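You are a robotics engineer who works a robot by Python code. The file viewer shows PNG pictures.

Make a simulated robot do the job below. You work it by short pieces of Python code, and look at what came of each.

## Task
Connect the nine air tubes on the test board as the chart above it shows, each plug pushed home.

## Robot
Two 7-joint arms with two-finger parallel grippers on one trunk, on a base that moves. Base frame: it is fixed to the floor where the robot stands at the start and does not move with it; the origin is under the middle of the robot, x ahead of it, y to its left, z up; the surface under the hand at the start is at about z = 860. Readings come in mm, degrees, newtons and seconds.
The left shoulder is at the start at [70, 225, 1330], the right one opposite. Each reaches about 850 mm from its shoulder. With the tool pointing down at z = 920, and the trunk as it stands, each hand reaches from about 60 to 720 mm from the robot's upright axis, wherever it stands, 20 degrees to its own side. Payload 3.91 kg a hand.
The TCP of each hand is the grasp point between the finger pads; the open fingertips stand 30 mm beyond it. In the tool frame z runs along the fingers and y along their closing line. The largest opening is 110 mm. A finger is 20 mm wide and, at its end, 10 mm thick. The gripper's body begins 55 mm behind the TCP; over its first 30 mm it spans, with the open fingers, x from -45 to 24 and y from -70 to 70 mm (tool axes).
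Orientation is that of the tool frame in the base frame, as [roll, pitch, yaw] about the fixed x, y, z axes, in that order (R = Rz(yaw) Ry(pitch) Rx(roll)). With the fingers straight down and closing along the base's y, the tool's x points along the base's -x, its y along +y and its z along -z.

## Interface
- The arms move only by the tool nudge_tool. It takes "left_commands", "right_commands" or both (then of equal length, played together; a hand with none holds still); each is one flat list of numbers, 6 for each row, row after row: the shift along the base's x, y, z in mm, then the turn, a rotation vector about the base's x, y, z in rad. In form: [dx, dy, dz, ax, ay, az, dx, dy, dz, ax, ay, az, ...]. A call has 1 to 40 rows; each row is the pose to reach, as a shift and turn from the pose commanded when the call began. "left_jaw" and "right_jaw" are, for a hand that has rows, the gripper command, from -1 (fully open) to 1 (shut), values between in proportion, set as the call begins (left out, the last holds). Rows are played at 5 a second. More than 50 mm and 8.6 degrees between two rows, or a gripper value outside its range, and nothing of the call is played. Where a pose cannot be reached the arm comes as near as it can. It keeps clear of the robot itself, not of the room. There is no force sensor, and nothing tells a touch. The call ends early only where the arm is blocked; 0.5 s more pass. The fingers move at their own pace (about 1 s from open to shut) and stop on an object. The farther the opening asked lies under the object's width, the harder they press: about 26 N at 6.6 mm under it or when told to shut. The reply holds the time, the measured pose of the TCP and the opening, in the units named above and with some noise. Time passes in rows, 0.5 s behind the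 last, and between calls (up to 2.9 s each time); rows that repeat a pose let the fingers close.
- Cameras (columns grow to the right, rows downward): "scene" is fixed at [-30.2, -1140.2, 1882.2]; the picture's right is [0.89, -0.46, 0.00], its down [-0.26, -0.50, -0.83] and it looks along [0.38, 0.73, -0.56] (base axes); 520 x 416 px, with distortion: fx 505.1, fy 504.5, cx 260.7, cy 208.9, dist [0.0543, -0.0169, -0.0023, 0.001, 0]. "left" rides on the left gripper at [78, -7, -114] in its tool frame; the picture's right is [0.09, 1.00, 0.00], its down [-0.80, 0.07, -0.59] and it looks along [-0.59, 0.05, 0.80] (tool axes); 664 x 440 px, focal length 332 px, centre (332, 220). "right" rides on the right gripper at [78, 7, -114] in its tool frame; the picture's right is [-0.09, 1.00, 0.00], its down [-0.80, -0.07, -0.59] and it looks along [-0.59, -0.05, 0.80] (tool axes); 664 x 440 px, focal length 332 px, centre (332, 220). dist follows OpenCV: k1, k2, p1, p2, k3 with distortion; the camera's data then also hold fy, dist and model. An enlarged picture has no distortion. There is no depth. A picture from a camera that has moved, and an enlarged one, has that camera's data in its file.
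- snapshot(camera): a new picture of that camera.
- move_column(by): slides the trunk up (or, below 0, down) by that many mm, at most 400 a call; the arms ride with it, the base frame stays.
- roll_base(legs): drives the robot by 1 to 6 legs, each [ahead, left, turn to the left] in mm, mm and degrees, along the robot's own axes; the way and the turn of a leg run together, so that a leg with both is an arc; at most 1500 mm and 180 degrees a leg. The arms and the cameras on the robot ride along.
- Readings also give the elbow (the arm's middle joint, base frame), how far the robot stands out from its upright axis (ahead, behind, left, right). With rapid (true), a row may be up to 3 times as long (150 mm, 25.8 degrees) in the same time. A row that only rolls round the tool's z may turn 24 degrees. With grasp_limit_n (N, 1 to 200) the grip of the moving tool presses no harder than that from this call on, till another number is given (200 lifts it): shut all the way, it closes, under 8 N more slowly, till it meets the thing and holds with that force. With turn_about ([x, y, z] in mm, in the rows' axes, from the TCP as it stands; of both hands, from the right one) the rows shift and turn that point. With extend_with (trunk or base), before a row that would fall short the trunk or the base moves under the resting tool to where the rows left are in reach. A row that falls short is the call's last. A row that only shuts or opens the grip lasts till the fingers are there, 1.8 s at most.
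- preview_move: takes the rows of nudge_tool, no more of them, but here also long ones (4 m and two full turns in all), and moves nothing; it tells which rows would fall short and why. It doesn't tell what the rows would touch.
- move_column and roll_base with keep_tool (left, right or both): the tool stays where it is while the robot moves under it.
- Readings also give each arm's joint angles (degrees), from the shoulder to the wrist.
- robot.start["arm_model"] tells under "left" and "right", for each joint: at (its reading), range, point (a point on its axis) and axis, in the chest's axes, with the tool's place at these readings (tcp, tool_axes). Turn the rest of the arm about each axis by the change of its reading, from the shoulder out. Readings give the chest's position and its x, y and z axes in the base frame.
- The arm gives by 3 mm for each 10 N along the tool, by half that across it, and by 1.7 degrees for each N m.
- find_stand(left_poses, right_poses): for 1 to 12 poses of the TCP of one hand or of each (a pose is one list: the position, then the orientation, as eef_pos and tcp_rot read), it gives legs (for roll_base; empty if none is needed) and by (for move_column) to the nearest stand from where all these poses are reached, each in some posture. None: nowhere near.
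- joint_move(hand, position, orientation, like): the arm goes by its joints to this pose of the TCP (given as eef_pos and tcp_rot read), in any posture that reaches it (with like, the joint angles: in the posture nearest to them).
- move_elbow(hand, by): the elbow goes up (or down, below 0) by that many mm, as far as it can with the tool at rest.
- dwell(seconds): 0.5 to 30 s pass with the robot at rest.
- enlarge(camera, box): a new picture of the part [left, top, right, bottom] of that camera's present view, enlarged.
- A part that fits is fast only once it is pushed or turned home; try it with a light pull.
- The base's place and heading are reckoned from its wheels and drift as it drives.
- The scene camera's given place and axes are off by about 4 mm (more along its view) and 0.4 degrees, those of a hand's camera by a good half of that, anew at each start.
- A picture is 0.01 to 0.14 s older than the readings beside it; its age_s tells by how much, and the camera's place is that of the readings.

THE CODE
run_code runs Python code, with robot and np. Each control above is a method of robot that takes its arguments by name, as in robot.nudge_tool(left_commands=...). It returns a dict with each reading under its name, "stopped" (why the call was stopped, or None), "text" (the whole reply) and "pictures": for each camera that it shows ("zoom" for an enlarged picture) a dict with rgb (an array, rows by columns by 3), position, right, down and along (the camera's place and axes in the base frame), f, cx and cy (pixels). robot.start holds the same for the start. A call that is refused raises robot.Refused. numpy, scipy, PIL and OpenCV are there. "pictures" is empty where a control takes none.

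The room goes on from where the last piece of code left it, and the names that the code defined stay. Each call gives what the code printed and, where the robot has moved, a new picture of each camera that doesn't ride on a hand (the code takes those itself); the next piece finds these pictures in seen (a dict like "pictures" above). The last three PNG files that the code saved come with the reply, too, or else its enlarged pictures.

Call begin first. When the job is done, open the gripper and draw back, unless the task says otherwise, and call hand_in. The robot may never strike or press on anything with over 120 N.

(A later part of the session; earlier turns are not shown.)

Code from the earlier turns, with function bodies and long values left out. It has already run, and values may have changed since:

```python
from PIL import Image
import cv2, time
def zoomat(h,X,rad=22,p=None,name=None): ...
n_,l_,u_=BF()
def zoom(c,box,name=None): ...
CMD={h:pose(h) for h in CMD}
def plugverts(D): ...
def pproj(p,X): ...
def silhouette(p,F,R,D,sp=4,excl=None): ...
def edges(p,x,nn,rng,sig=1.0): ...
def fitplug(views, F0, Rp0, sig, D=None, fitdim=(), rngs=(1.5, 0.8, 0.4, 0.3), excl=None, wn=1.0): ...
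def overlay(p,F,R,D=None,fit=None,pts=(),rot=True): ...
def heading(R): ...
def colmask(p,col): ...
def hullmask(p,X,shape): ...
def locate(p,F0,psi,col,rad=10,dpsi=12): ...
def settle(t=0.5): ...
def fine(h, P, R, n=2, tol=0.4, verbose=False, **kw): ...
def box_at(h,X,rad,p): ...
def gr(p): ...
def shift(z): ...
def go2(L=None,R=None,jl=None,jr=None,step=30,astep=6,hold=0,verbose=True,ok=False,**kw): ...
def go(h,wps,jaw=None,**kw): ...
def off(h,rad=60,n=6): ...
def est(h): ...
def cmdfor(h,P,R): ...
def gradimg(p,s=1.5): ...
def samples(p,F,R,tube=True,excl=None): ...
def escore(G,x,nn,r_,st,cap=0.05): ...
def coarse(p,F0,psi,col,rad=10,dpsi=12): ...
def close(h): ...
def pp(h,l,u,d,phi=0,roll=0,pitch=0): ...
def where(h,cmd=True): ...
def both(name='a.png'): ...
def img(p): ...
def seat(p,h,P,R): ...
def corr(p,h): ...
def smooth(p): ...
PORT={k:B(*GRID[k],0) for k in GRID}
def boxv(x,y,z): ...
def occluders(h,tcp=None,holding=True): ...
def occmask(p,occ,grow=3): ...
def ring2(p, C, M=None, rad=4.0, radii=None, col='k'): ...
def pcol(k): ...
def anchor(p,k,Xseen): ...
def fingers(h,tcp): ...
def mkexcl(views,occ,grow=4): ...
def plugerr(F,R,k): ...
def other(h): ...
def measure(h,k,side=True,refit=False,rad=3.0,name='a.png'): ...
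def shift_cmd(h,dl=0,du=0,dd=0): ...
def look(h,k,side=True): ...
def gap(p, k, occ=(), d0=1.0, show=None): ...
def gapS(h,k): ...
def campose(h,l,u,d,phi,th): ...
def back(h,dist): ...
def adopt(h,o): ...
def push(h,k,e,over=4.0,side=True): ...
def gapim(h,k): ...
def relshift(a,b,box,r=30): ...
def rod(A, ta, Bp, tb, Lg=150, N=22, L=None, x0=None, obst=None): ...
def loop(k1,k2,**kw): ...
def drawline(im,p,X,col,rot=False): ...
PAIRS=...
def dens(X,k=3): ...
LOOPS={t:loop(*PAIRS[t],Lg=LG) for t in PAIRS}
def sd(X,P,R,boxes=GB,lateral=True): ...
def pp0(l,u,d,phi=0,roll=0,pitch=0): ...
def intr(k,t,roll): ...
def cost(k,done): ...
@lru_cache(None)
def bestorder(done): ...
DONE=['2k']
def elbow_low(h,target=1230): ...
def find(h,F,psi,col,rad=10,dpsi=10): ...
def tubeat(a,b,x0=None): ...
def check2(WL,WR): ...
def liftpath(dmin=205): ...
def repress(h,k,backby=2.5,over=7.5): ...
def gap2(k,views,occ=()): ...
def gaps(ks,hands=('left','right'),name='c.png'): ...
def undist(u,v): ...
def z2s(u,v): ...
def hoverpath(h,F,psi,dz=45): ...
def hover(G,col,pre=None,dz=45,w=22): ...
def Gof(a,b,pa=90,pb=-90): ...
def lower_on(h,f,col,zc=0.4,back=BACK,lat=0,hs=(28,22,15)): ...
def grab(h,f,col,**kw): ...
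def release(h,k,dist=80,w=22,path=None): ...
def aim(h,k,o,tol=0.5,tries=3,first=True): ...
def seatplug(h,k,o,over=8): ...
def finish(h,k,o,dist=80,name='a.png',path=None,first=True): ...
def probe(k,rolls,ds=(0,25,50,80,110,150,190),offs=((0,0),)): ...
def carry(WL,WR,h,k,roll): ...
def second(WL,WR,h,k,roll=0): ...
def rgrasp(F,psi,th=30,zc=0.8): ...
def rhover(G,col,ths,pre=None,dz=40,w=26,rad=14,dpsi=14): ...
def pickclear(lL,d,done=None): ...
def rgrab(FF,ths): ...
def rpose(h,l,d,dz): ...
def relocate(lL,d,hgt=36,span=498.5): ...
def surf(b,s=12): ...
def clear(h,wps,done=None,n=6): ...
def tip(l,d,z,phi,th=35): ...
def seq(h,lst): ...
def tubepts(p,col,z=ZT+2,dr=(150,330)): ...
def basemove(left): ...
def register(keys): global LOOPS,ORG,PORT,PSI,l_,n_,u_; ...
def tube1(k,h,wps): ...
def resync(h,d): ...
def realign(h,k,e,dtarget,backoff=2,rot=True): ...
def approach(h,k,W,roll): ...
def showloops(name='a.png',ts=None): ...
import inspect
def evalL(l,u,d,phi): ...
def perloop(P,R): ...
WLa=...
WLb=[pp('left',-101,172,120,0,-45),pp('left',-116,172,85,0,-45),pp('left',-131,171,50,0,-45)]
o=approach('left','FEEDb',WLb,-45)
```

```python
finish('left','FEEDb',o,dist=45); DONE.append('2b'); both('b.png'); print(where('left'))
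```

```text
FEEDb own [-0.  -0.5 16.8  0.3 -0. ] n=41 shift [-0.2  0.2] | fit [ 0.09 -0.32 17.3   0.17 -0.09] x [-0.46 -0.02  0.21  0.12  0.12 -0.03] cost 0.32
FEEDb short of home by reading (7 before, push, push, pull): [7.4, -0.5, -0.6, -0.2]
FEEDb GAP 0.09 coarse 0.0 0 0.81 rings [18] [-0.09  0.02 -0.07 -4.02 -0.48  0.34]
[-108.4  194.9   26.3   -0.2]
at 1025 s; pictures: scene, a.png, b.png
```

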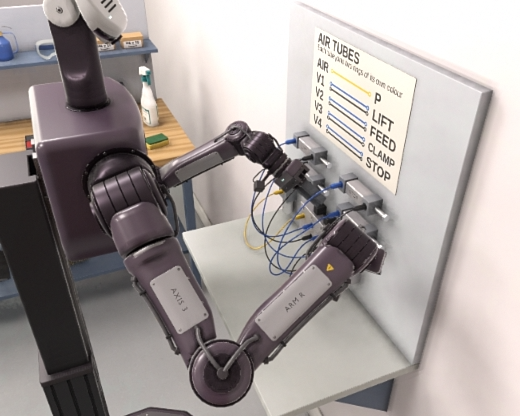

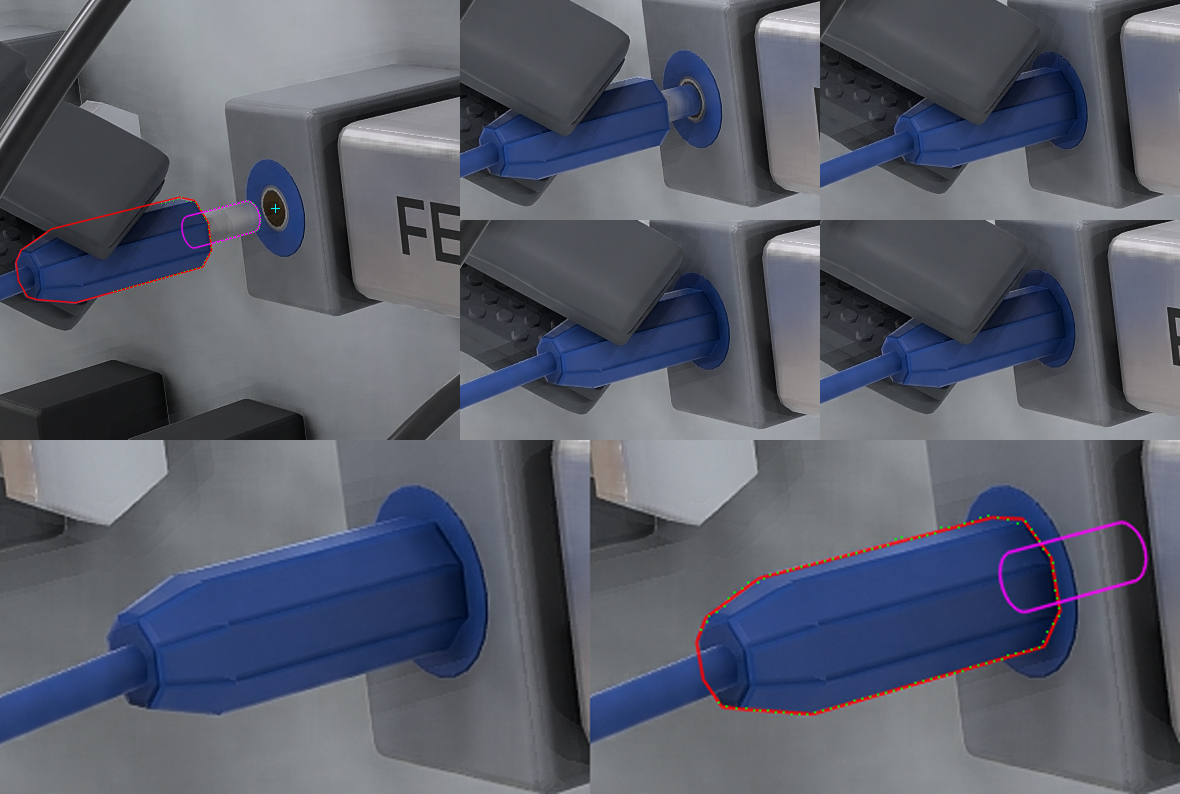

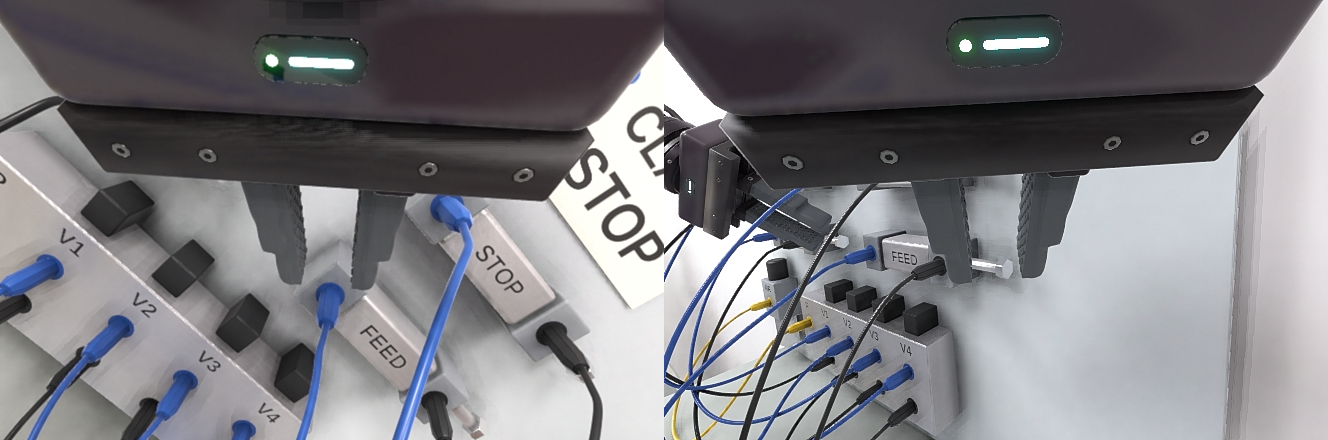

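```python
print('2b' in LOOPS, PAIRS['2b'])
print(perloop(*CMD['left']))
for d in (40,70,100,130,160):
    print(d,[(l,u,perloop(*pp0(l,u,d,0,-45))) for l,u in((-115,195),(-105,195),(-95,195),(-105,215),(-90,215))])
```

```text
True ('V2b', 'FEEDb')
{'1k': 0, '4b': 33, '2b': 30}
40 [(-115, 195, {'1k': 9, '4b': 24, '2b': 27}), (-105, 195, {'1k': 2, '4b': 32, '2b': 33}), (-95, 195, {'1k': -4, '4b': 40, '2b': 40}), (-105, 215, {'1k': 11, '4b': 23}), (-90, 215, {'1k': 0, '4b': 35})]
70 [(-115, 195, {'1k': 20, '4b': 12, '2b': 38}), (-105, 195, {'1k': 12, '4b': 20}), (-95, 195, {'1k': 4, '4b': 28}), (-105, 215, {'1k': 21, '4b': 12}), (-90, 215, {'1k': 9, '4b': 24})]
100 [(-115, 195, {'1k': 33, '4b': 1}), (-105, 195, {'1k': 24, '4b': 7}), (-95, 195, {'1k': 16, '4b': 15}), (-105, 215, {'1k': 33, '4b': 7}), (-90, 215, {'1k': 26, '4b': 20})]
130 [(-115, 195, {'4b': 5}), (-105, 195, {'1k': 41, '4b': 11}), (-95, 195, {'1k': 36, '4b': 18}), (-105, 215, {'4b': 23}), (-90, 215, {'4b': 31})]
160 [(-115, 195, {'4b': 23}), (-105, 195, {'4b': 29}), (-95, 195, {'4b': 35}), (-105, 215, {'4b': 40}), (-90, 215, {})]
at 1025 s; pictures: none, as the robot has not moved
```

```python
W=[pp0(-112,205,42,0,-45),pp0(-103,212,70,0,-45),pp0(-90,215,105,0,-45),pp0(-85,215,160,0,-45),pp0(-70,210,215,0,-40),pp0(0,190,235,-5,-15),pp0(80,170,235,-10,0)]
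clear('left',W); assert go('left',W,preview=True,step=45,astep=8)
go('left',W[:4],step=12,astep=4); go('left',W[4:],step=22,astep=5); settle(); both('b.png'); zoom('scene',[190,120,420,370],'c.png')
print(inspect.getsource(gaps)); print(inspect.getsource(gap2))
```

```text
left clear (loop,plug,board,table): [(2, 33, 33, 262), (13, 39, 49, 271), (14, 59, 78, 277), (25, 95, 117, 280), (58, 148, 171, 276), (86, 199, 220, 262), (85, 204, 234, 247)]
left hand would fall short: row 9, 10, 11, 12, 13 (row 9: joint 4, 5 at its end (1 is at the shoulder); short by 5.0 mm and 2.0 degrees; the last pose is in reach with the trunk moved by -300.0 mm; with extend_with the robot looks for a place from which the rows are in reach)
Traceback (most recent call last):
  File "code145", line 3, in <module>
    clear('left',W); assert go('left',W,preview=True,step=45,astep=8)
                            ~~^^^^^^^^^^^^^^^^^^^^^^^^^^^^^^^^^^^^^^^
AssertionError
at 1025 s; pictures: scene
```

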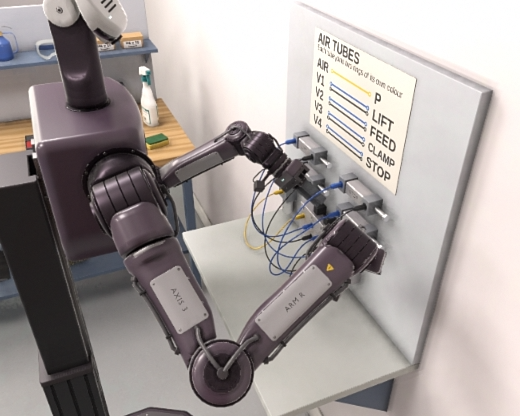

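```python
W=[pp0(-112,205,42,0,-45),pp0(-103,212,70,0,-45),pp0(-90,215,105,0,-45),pp0(-85,205,160,0,-45),pp0(-80,178,205,0,-45),pp0(-45,160,228,0,-40),pp0(60,135,232,-5,-25),pp0(150,110,225,-15,-10),pp0(185,100,215,-25,0)]
clear('left',W); assert go('left',W,preview=True,step=45,astep=8)
go('left',W[:4],step=12,astep=4); go('left',W[4:],step=22,astep=5); settle(); both('b.png'); zoom('scene',[190,120,420,370],'c.png')
```

```text
left clear (loop,plug,board,table): [(2, 33, 33, 262), (13, 39, 49, 271), (14, 59, 78, 277), (24, 96, 117, 270), (49, 149, 170, 243), (69, 187, 211, 226), (64, 201, 230, 204), (70, 200, 222, 184), (75, 187, 208, 177)]
left at [ 486.5 -160.9 1168.4] err [0.3 1.  2.7] ang [-0.1  0.2  0.1] w 22.4 q [ -4.  20.  -3. 132. -68. -42. 113.]
left at [ 457.7  106.6 1072.6] err [0.4 0.8 4.5] ang [-0.2 -0.2  0.3] w 22.4 q [-35.  42.  30. 125. -64. -24.  57.]
at 1034 s; pictures: scene, b.png, c.png
```

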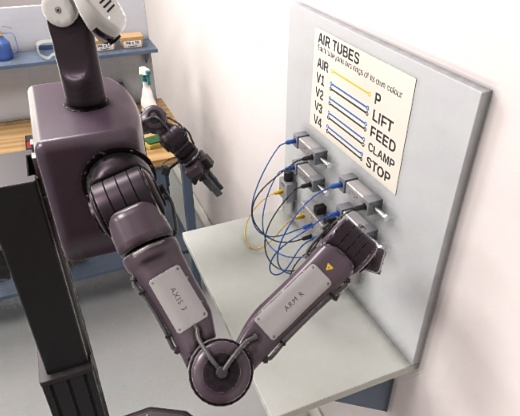

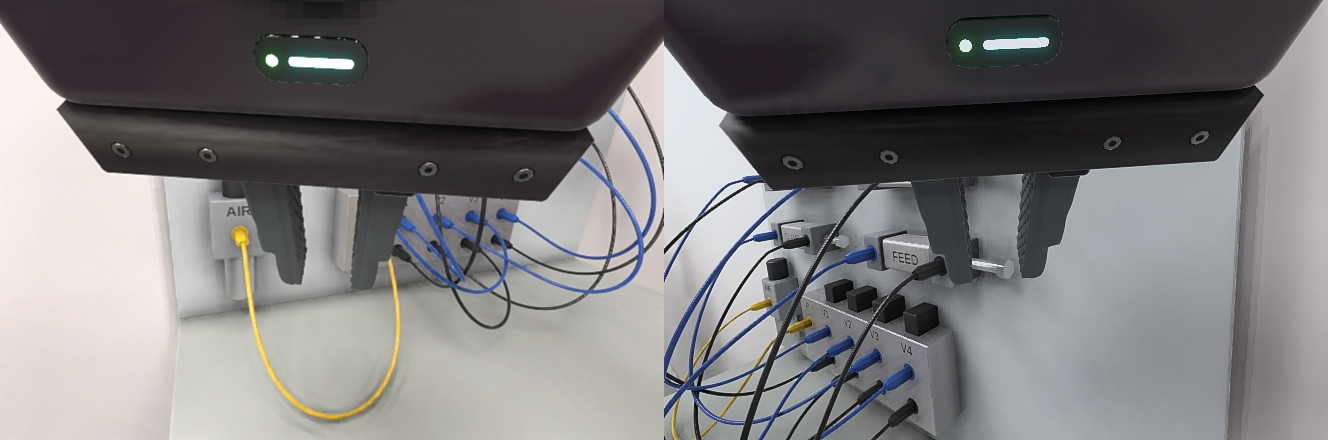

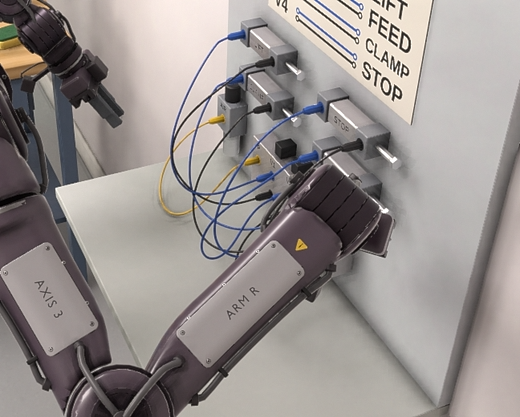

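```python
def gaptile(ks,h,name,cols=2):
    ims=[]
    for k in ks:
        try: g,im=gap2(k,[zoomat(h,PORT[k]-n_*12,rad=20)])
        except Exception as e: print(k,'failed',e); continue
        im=np.ascontiguousarray(im); cv2.putText(im,'%s %.2f'%(k,g),(4,16),cv2.FONT_HERSHEY_SIMPLEX,0.55,(255,255,0),2); ims.append(im); FINAL.setdefault(k,[]).append(round(float(g),2))
    while len(ims)%cols: ims.append(np.zeros_like(ims[0]))
    Image.fromarray(np.vstack([np.hstack(ims[i:i+cols]) for i in range(0,len(ims),cols)])).save(name)
FINAL={}
gaptile(['FEEDb','FEEDk','V4b','V4k','V3b','V3k','V2b','V2k','V1b','V1k'],'right','a.png')
```

```text
FEEDb GAP 0.12 coarse 0.0 0 0.85 rings [18] [-0.12 -0.04 -0.06  2.06 -0.2   0.35]
FEEDk GAP -0.16 coarse 0.0 9 0.46 rings [20] [ 0.16  0.   -0.16 -3.1  -0.36 -0.25]
V4b GAP 0.15 coarse 0.0 -18 0.82 rings [21] [-0.15 -0.05  0.02 -0.8  -0.65 -0.26]
V4k GAP 0.05 coarse 0.0 -9 0.59 rings [22] [-0.05 -0.08 -0.19  1.68 -0.13 -0.21]
V3b GAP 0.15 coarse 0.0 0 0.82 rings [20] [-0.15 -0.08 -0.09  2.49 -0.47 -0.35]
V3k GAP 0.1 coarse 0.0 9 0.46 rings [21] [-0.1  -0.1  -0.12 -7.17 -0.09  0.39]
V2b GAP 0.06 coarse 0.0 0 0.61 rings [19] [-0.06 -0.11 -0.17  5.85 -0.68 -0.36]
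V2k GAP 1.01 coarse 0.5 18 0.48 rings [7] [-0.51 -0.07 -0.06  0.81 -0.19 -0.15]
V1b GAP 0.79 coarse 1.0 0 0.32 rings [None] [ 0.21  0.08  0.18 -5.75  0.35 -0.13]
V1k GAP 0.74 coarse 1.0 -18 0.21 rings [None] [  0.26   0.03   0.06 -12.66   2.13  -0.38]
at 1034 s; pictures: a.png
```

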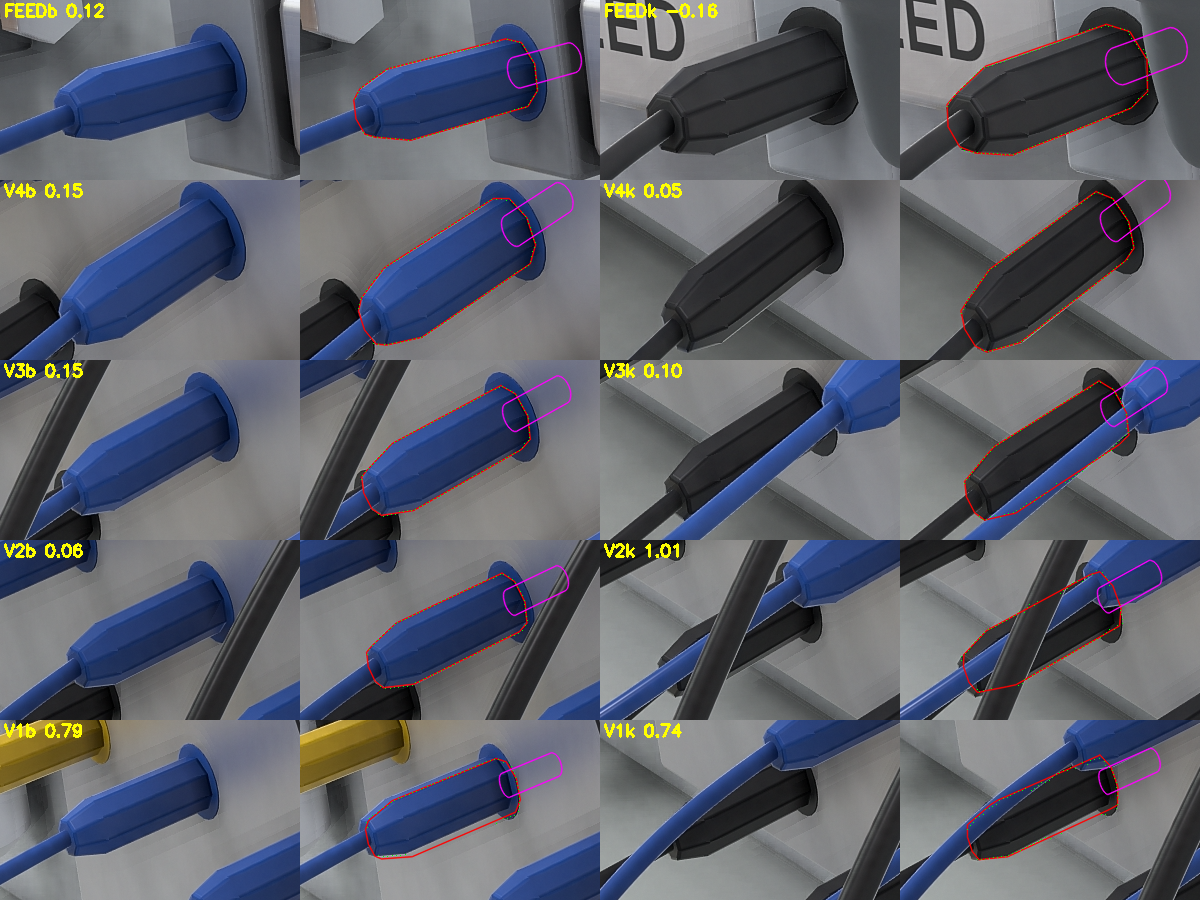

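```python
WR_=[campose('right',-470,130,220,38,35)]; WL_=[campose('left',330,150,290,-28,42),campose('left',400,110,220,-32,40)]
clear('right',WR_); clear('left',WL_)
assert go('right',WR_,preview=True); assert go('left',WL_,preview=True)
go('right',WR_,step=25,astep=5); go('left',WL_,step=25,astep=5); settle(); both('b.png')
gaptile(['V2k','V1b','V1k','V3k'],'right','a.png')
gaptile(['AIR','P','V1b','V1k','V2k','V2b'],'left','c.png')
```

```text
right clear (loop,plug,board,table): [(97, 117, 85, 134)]
left clear (loop,plug,board,table): [(82, 131, 138, 169), (89, 106, 112, 124)]
right at [ 535.6 -494.3 1027.3] err [ 3.  -0.4  2.5] ang [-0.4 -0.1  0.7] w 22.5 q [  8.  47. -13.  99. -59. -25.  50.]
left at [ 609.5  230.  1016. ] err [ 1.1 -1.2  2.2] ang [-0.4 -0.1  0.2] w 22.4 q [  6.  54.   2.  70. -61.  -2.  30.]
V2k GAP 0.0 coarse 0.0 -18 0.47 rings [24] [-0.    0.02 -0.01 -4.27 -0.34 -0.06]
V1b GAP 0.93 coarse 2.5 9 0.16 rings [None] [ 1.57 -0.12 -0.29 -2.09 -0.32  0.23]
V1k GAP 0.17 coarse 0.0 -18 0.68 rings [23] [-0.17  0.   -0.04  2.06 -0.46  0.09]
V3k GAP 0.18 coarse 0.0 18 0.7 rings [32] [-0.18 -0.11 -0.13 -3.12  0.11  0.38]
AIR GAP 0.11 coarse 0.0 0 0.69 rings [15] [-0.11  0.12  0.11 -1.17 -0.11  0.31]
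P GAP 0.05 coarse 0.0 9 0.84 rings [20] [-0.05  0.02  0.06 -4.88 -0.37  0.42]
V1b GAP 0.56 coarse 0.5 0 0.5 rings [None] [-0.06  0.06 -0.07 -4.75 -0.95  0.85]
V1k GAP 0.12 coarse 0.0 -18 0.75 rings [20] [-0.12  0.06 -0.13 -0.43 -0.24  0.05]
V2k GAP 0.69 coarse 0.5 -18 0.32 rings [None] [-0.19  0.14 -0.21 -5.23 -1.43 -0.53]
V2b GAP 2.22 coarse 2.0 18 0.43 rings [None] [-0.22 -0.08 -0.35  0.01 -0.19  0.23]
at 1040 s; pictures: scene, b.png, a.png, c.png
```

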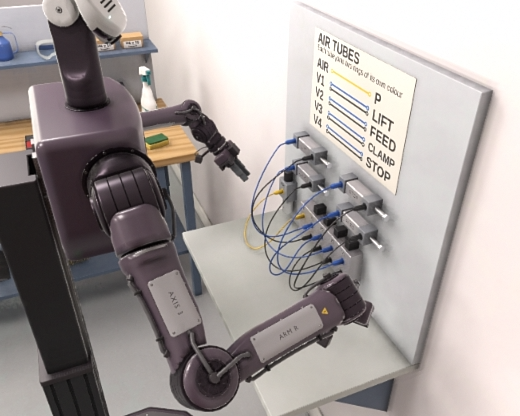

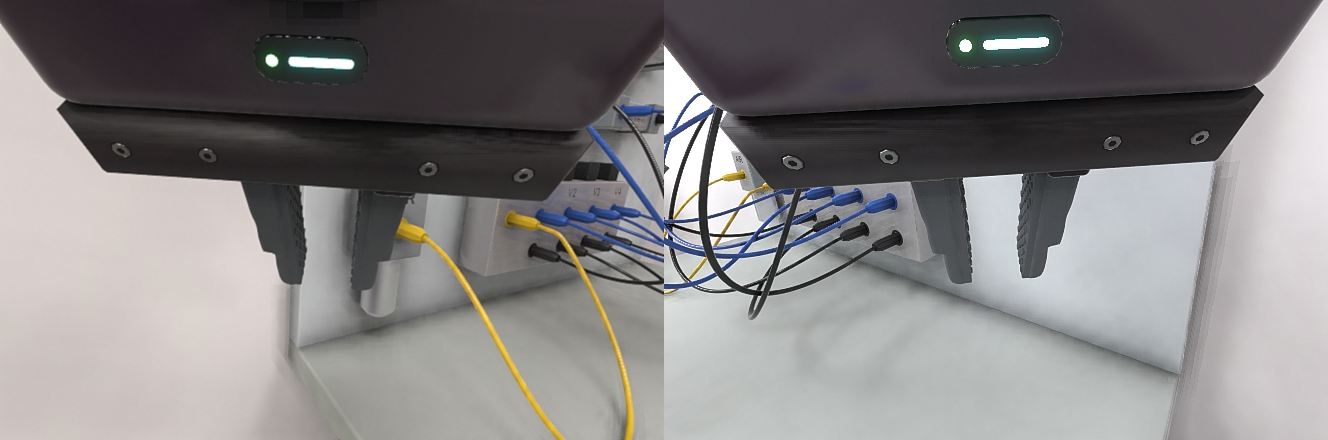

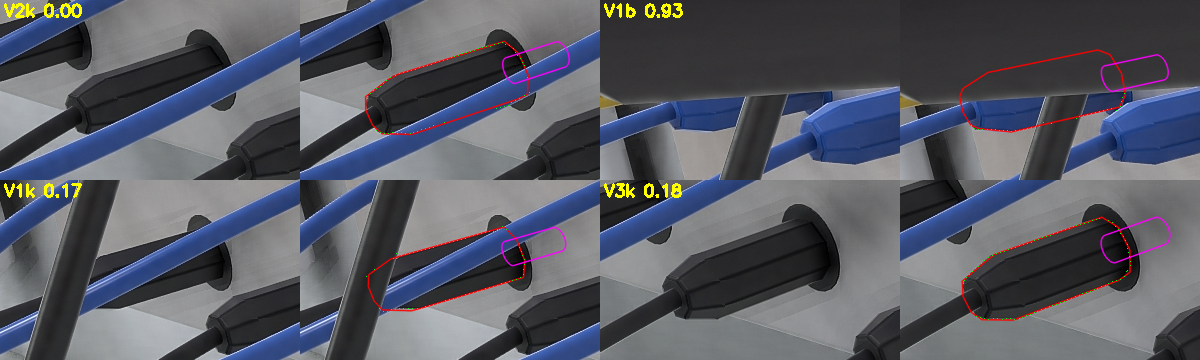

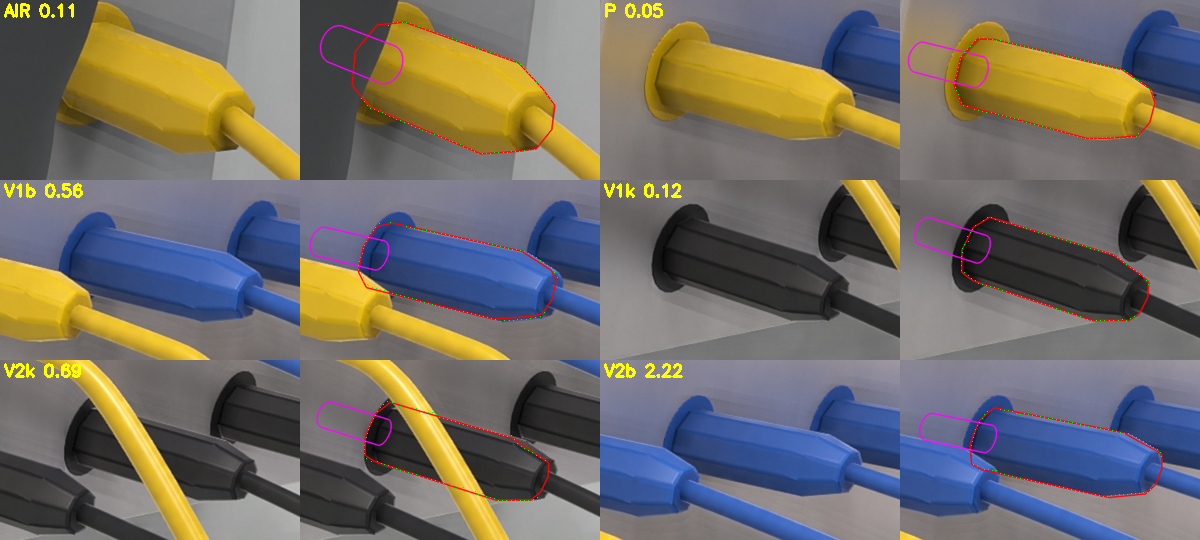

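```python
WL_=[campose('left',340,170,250,-36,42)]; WR_=[campose('right',-465,255,205,40,45),campose('right',-465,335,215,40,42)]
clear('right',WR_); clear('left',WL_)
assert go('right',WR_,preview=True); assert go('left',WL_,preview=True)
go('right',WR_,step=25,astep=5); go('left',WL_,step=25,astep=5); settle()
gaptile(['V1b','AIR'],'left','a.png'); A=np.array(Image.open('a.png'))
gaptile(['STOPb','STOPk'],'right','a.png'); A2=np.array(Image.open('a.png'))
WL_=[campose('left',370,260,230,-36,42),campose('left',370,345,220,-36,42)]
clear('left',WL_); assert go('left',WL_,preview=True)
go('left',WL_,step=25,astep=5); settle(); both('b.png')
gaptile(['CLAMPb','CLAMPk','LIFTb','LIFTk'],'left','a.png'); A3=np.array(Image.open('a.png'))
Image.fromarray(np.vstack([A,A2,A3])).save('a.png')
```

```text
right clear (loop,plug,board,table): [(97, 117, 80, 159), (100, 116, 82, 297)]
left clear (loop,plug,board,table): [(87, 101, 104, 135)]
right at [ 541.5 -483.  1249.4] err [ 1.8 -0.4  3.2] ang [-0.2  0.1  0.2] w 22.5 q [ 32.  62. -13. 115. -77.  -9.  81.]
left at [ 568.   164.1 1081.3] err [-0.6 -1.4  2.7] ang [-0.2  0.1  0.2] w 22.4 q [-10.  55.  16.  95. -65.  -5.  42.]
V1b GAP -0.02 coarse 0.0 -9 0.62 rings [37] [ 0.02 -0.07  0.01 -6.62 -0.05 -0.8 ]
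AIR GAP 0.55 coarse 0.0 0 0.76 rings [45] [-0.55  0.04  0.02  0.4   0.74 -0.58]
STOPb GAP 0.17 coarse 0.0 18 0.85 rings [45] [-0.17 -0.02 -0.16  3.54  0.21  0.27]
STOPk GAP -0.31 coarse -0.5 18 0.17 rings [None] [-0.19 -0.   -0.01  0.41 -0.3   0.13]
left clear (loop,plug,board,table): [(105, 125, 105, 204), (125, 140, 110, 293)]
left at [ 602.7  193.1 1256.8] err [1.5 0.3 3.2] ang [-0.2  0.1  0.2] w 22.4 q [  9.  80.   7.  95. -71.  12.  62.]
CLAMPb GAP 0.0 coarse 0.0 0 0.65 rings [24] [-0.   -0.11  0.09  0.02 -0.04  0.04]
CLAMPk GAP 0.72 coarse 0.5 0 0.65 rings [19] [-0.22  0.04 -0.17 -4.22  0.29 -0.34]
LIFTb GAP 0.09 coarse 0.5 0 0.73 rings [36] [ 0.41  0.01  0.1  -0.99 -0.65  0.72]
LIFTk GAP 0.45 coarse 0.5 -18 0.64 rings [28] [ 0.05  0.06 -0.15  0.41 -0.24 -0.15]
at 1047 s; pictures: scene, b.png, a.png
```

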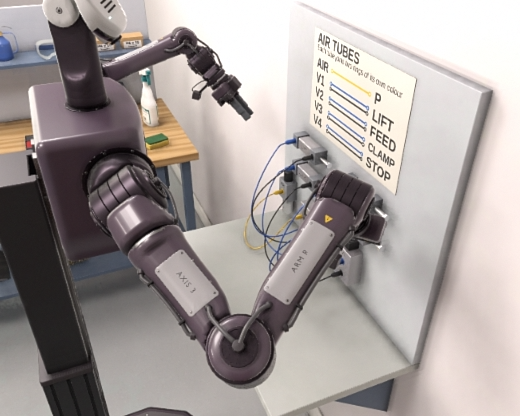

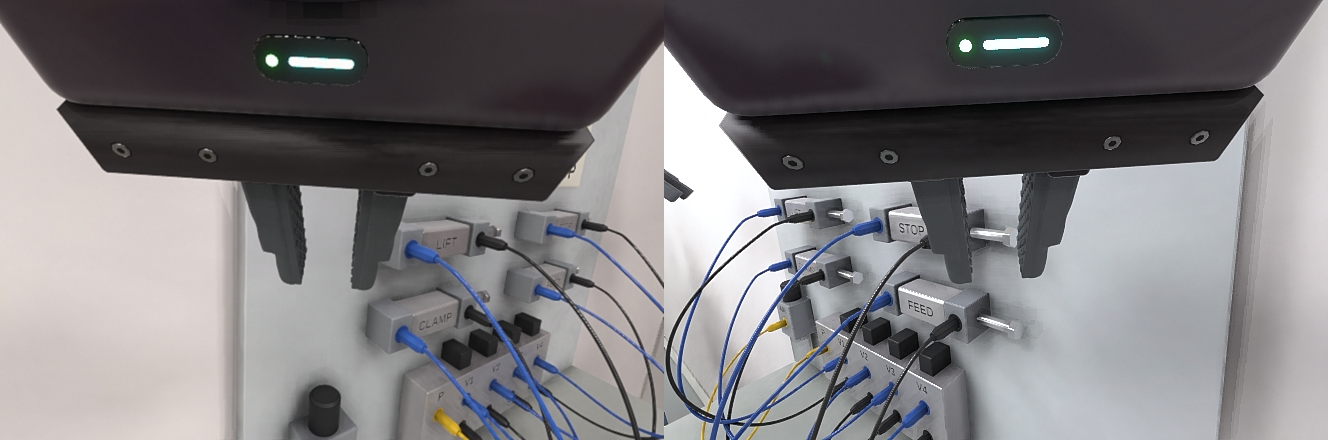

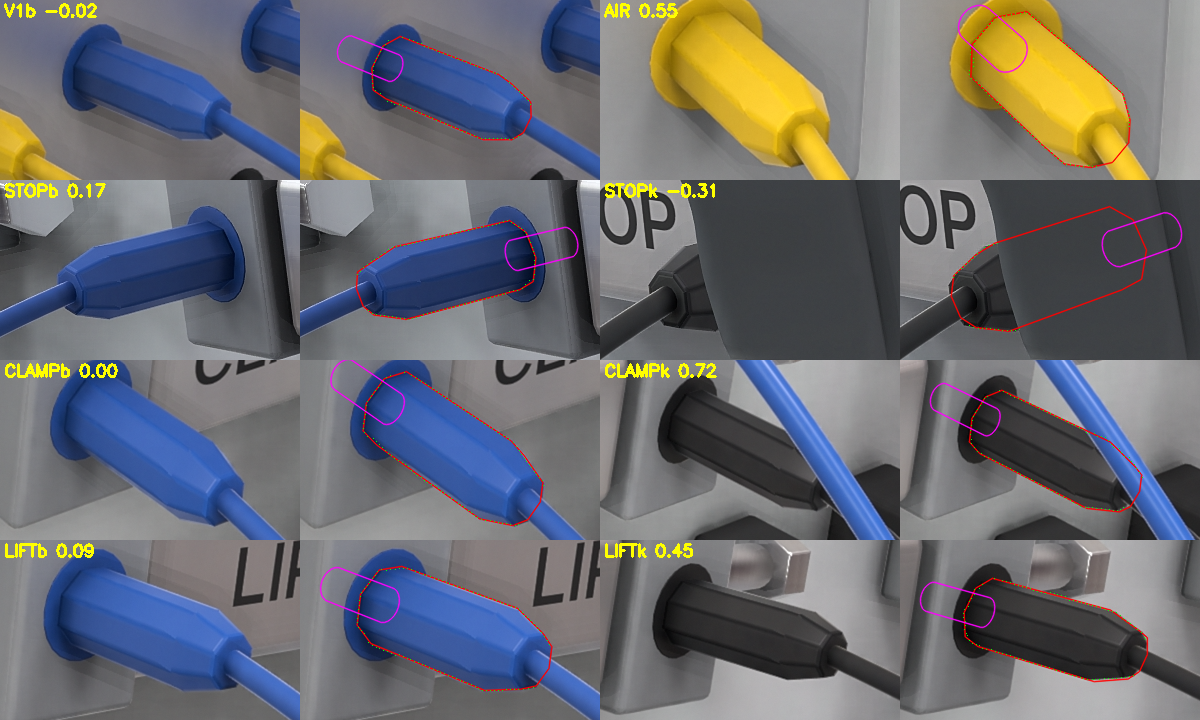

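```python
WR_=[campose('right',-455,345,205,30,42)]
clear('right',WR_); assert go('right',WR_,preview=True); go('right',WR_,step=25,astep=5)
WL_=[campose('left',330,345,190,-45,42)]
clear('left',WL_); assert go('left',WL_,preview=True); go('left',WL_,step=25,astep=5); settle(); both('b.png')
gaptile(['STOPk','CLAMPk','LIFTk','AIR'],'right','a.png'); A=np.array(Image.open('a.png'))
gaptile(['CLAMPk','LIFTk','STOPk','AIR'],'left','a.png'); A2=np.array(Image.open('a.png'))
Image.fromarray(np.vstack([A,A2])).save('a.png')
```

```text
right clear (loop,plug,board,table): [(113, 121, 79, 358)]
right at [ 563.6 -494.7 1258.5] err [2.2 0.  2.3] ang [-0.2  0.2  0.2] w 22.5 q [ 40.  64. -22. 114. -74. -14.  91.]
left clear (loop,plug,board,table): [(82, 89, 90, 364)]
left at [ 614.   134.1 1258. ] err [ 0.9 -0.2  4.4] ang [-0.3  0.2  0.4] w 22.4 q [ 36.  75. -17.  95. -74.  12.  59.]
STOPk GAP 0.02 coarse 0.0 9 0.54 rings [41] [-0.02 -0.04 -0.18  4.5   0.34  0.81]
CLAMPk GAP 0.13 coarse 0.5 -9 0.65 rings [22] [ 0.37 -0.   -0.13 -1.65 -0.53  0.57]
LIFTk GAP 0.17 coarse 0.0 9 0.47 rings [22] [ -0.17  -0.06  -0.16 -10.77  -0.46  -0.01]
AIR GAP 0.03 coarse 0.0 9 0.98 rings [13] [-0.03  0.12  0.13  0.75 -0.01  0.09]
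CLAMPk GAP 0.1 coarse 0.0 0 0.51 rings [24] [-0.1  -0.01  0.11  1.51 -1.1  -0.  ]
LIFTk GAP 0.53 coarse 0.5 -18 0.67 rings [33] [-0.03  0.04 -0.15  2.77 -0.2  -0.3 ]
STOPk GAP 0.16 coarse 0.0 9 0.9 rings [16] [-0.16 -0.   -0.15 -3.48 -0.09 -0.  ]
AIR failed too many indices for array: array is 1-dimensional, but 2 were indexed
at 1050 s; pictures: scene, b.png, a.png
```

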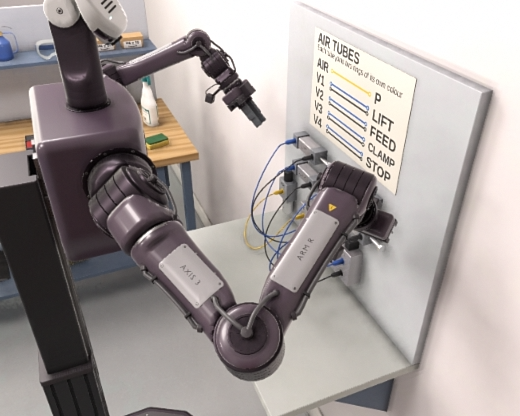

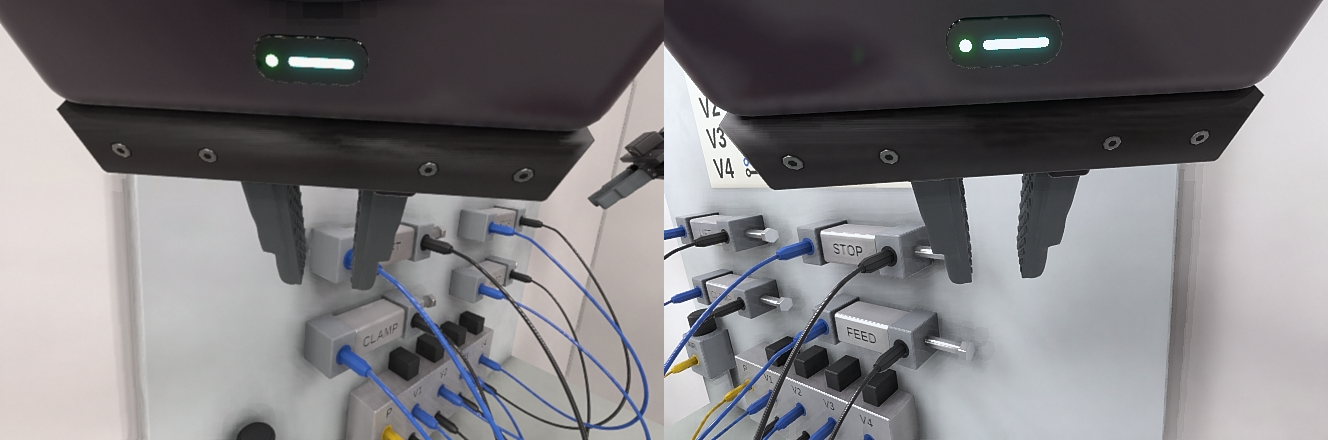

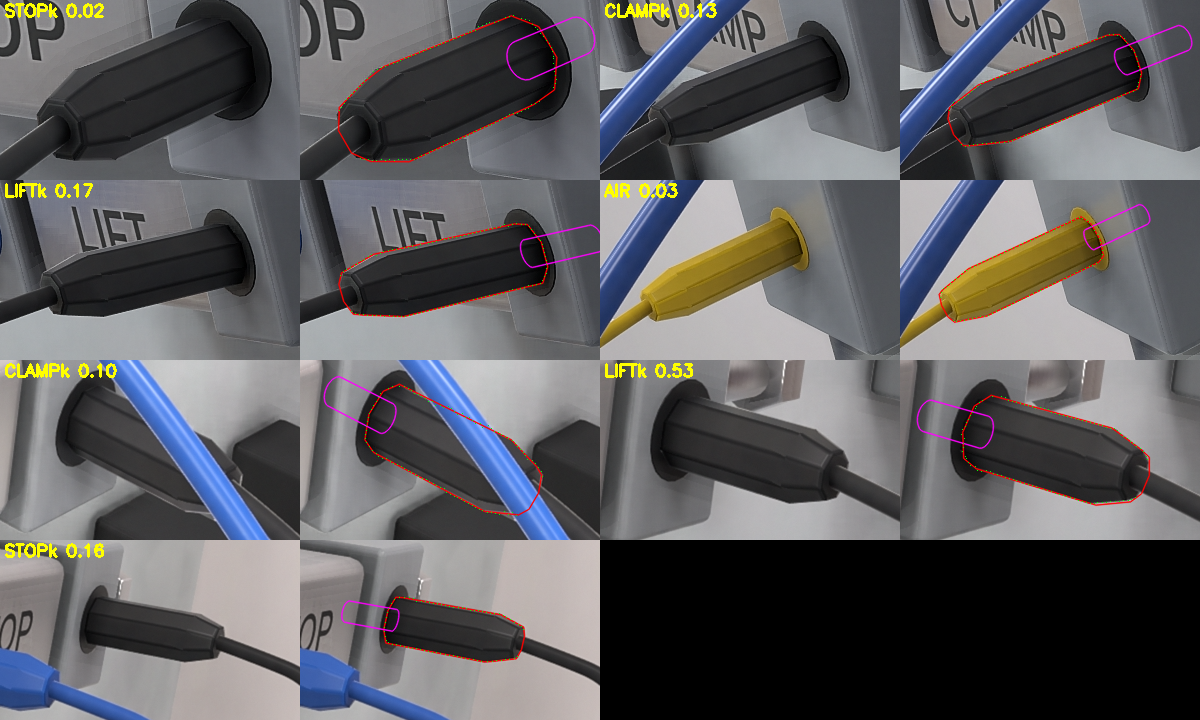

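```python
for i in range(3):
    for k in ('LIFTk','CLAMPk','STOPb'):
        gap2(k,[zoomat(h,PORT[k]-n_*12,rad=20) for h in('left','right')])
ims=[]
for h in('left','right'):
    row=[]
    for k in('LIFTk','STOPk' if h=='left' else 'CLAMPk'):
        z=zoomat(h,PORT[k]-n_*12,rad=20); I=img(z); c=pproj(z,PORT[k]-8*n_); H,Wd=I.shape[:2]
        x=int(np.clip(Wd-c[0]-100,0,Wd-200)); y=int(np.clip(H-c[1]-65,0,H-130))
        I=(255*(I[y:y+130,x:x+200]/255.)**0.55).astype(np.uint8); row.append(cv2.resize(I,None,fx=3,fy=3,interpolation=cv2.INTER_CUBIC))
    ims.append(np.hstack(row))
Image.fromarray(np.vstack(ims)).save('a.png')
```

```text
LIFTk GAP 0.12 coarse 0.0 9 0.55 rings [33, 23] [-0.12 -0.08 -0.1  -8.51 -0.55 -0.07]
CLAMPk GAP 0.14 coarse 0.0 0 0.57 rings [24, 23] [-0.14  0.11 -0.18 -8.05 -0.28  0.97]
STOPb GAP 0.16 coarse 0.0 18 0.8 rings [18, 35] [-0.16  0.13  0.02 -2.82 -0.1   1.  ]
LIFTk GAP 0.13 coarse 0.0 9 0.54 rings [33, 23] [-0.13 -0.07 -0.1  -8.52 -0.55 -0.11]
CLAMPk GAP 0.15 coarse 0.0 0 0.56 rings [24, 23] [-0.15  0.09 -0.17 -8.03 -0.29  0.93]
STOPb GAP 0.15 coarse 0.0 18 0.8 rings [17, 35] [-0.15  0.14  0.01 -2.8  -0.1   1.04]
LIFTk GAP 0.13 coarse 0.0 9 0.53 rings [33, 23] [-0.13 -0.07 -0.09 -8.66 -0.56 -0.15]
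CLAMPk GAP 0.12 coarse 0.0 0 0.56 rings [24, 22] [-0.12  0.07 -0.18 -7.94 -0.31  0.91]
STOPb GAP 0.15 coarse 0.0 18 0.79 rings [18, 35] [-0.15  0.13  0.02 -2.86 -0.11  1.02]
at 1050 s; pictures: a.png
```

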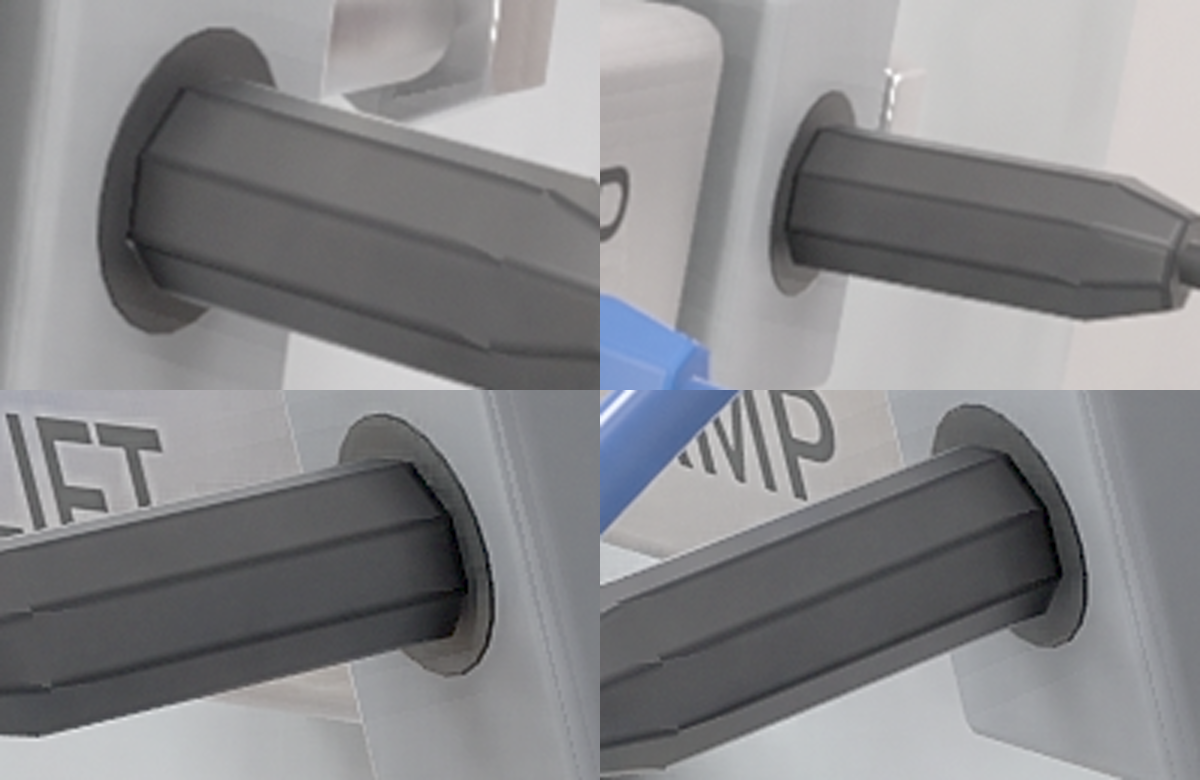

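```python
WL_=[campose('left',370,320,240,-36,42),campose('left',370,230,300,-28,42),pp0(300,110,270,-15)]
WR_=[campose('right',-475,320,240,35,42),campose('right',-520,230,300,30,42),pp0(-480,110,270,15)]
clear('left',WL_); clear('right',WR_)
assert go('left',WL_,preview=True,step=45,astep=8); assert go('right',WR_,preview=True,step=45,astep=8)
go2(WL_,WR_,step=25,astep=5)
go2([CMD['left']],[CMD['right']],jl=-1,jr=-1,hold=7); robot.dwell(seconds=3)
both('b.png'); z1=zoom('scene',[300,20,430,200],'a.png'); z2=zoom('scene',[220,120,400,320],'c.png')
```

```text
left clear (loop,plug,board,table): [(89, 98, 98, 339), (134, 156, 139, 249), (154, 206, 189, 187)]
right clear (loop,plug,board,table): [(123, 125, 86, 342), (136, 158, 131, 252), (188, 238, 205, 187)]
left at [ 412.   221.9 1082.5] err [1.5 1.1 4.4] ang [-0.2  0.2  0.2] w 22.4 q [ 20. 118. -77. 124.   3.   1.  84.]
right at [ 342.  -571.8 1080.2] err [ 1.3 -1.3  2.1] ang [-0.3  0.   0.3] w 22.5 q [  3. 116. -62. 137.   7. -16.  86.]
left at [ 411.7  222.3 1082.5] err [1.2 1.5 4.4] ang [-0.3 -0.   0.3] w 109.2 q [ 20. 118. -77. 124.   3.   1.  83.]
right at [ 342.  -571.7 1080.3] err [ 1.3 -1.2  2.2] ang [-0.3  0.3  0.4] w 110.0 q [  3. 116. -62. 137.   7. -16.  86.]
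at 1060 s; pictures: scene, b.png, a.png, c.png
```

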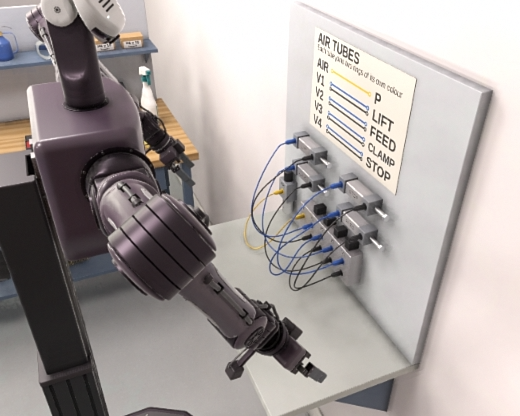

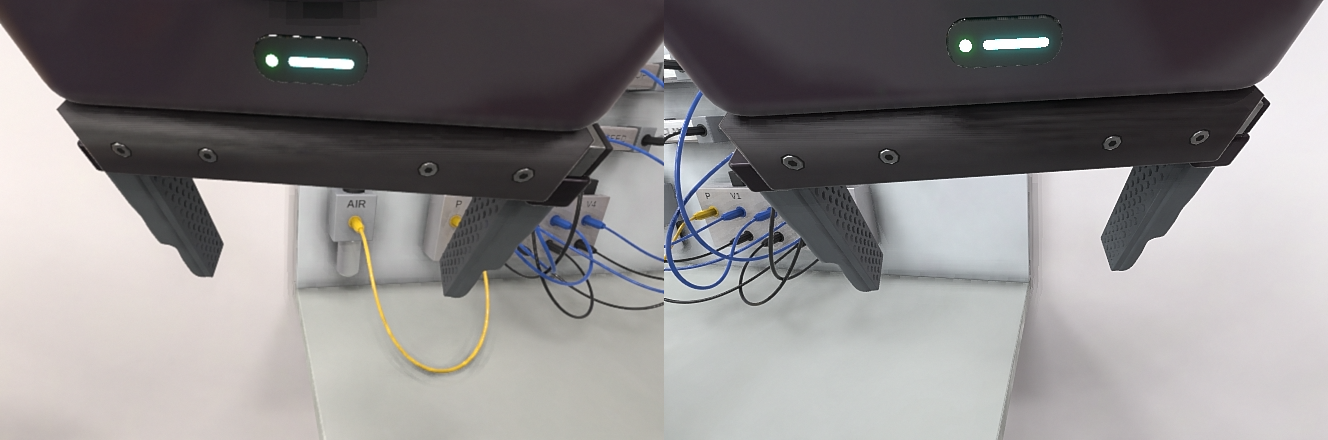

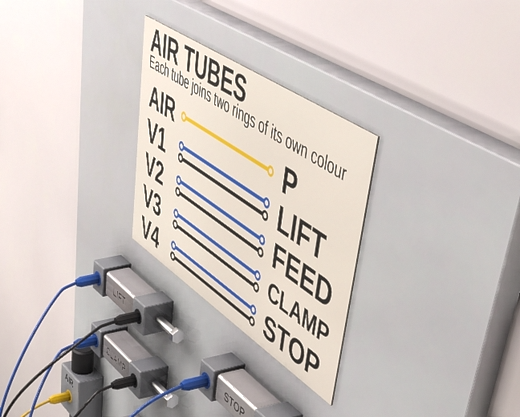

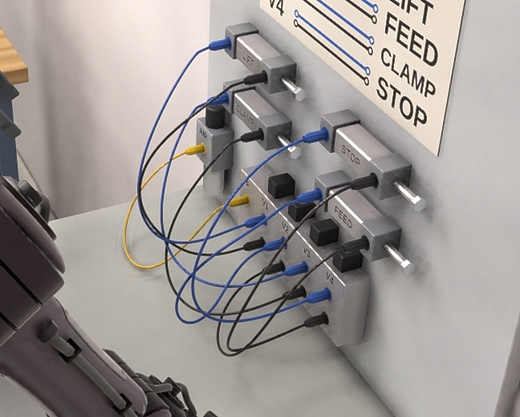

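Request:
hand_in()

```text
Handed in.
```

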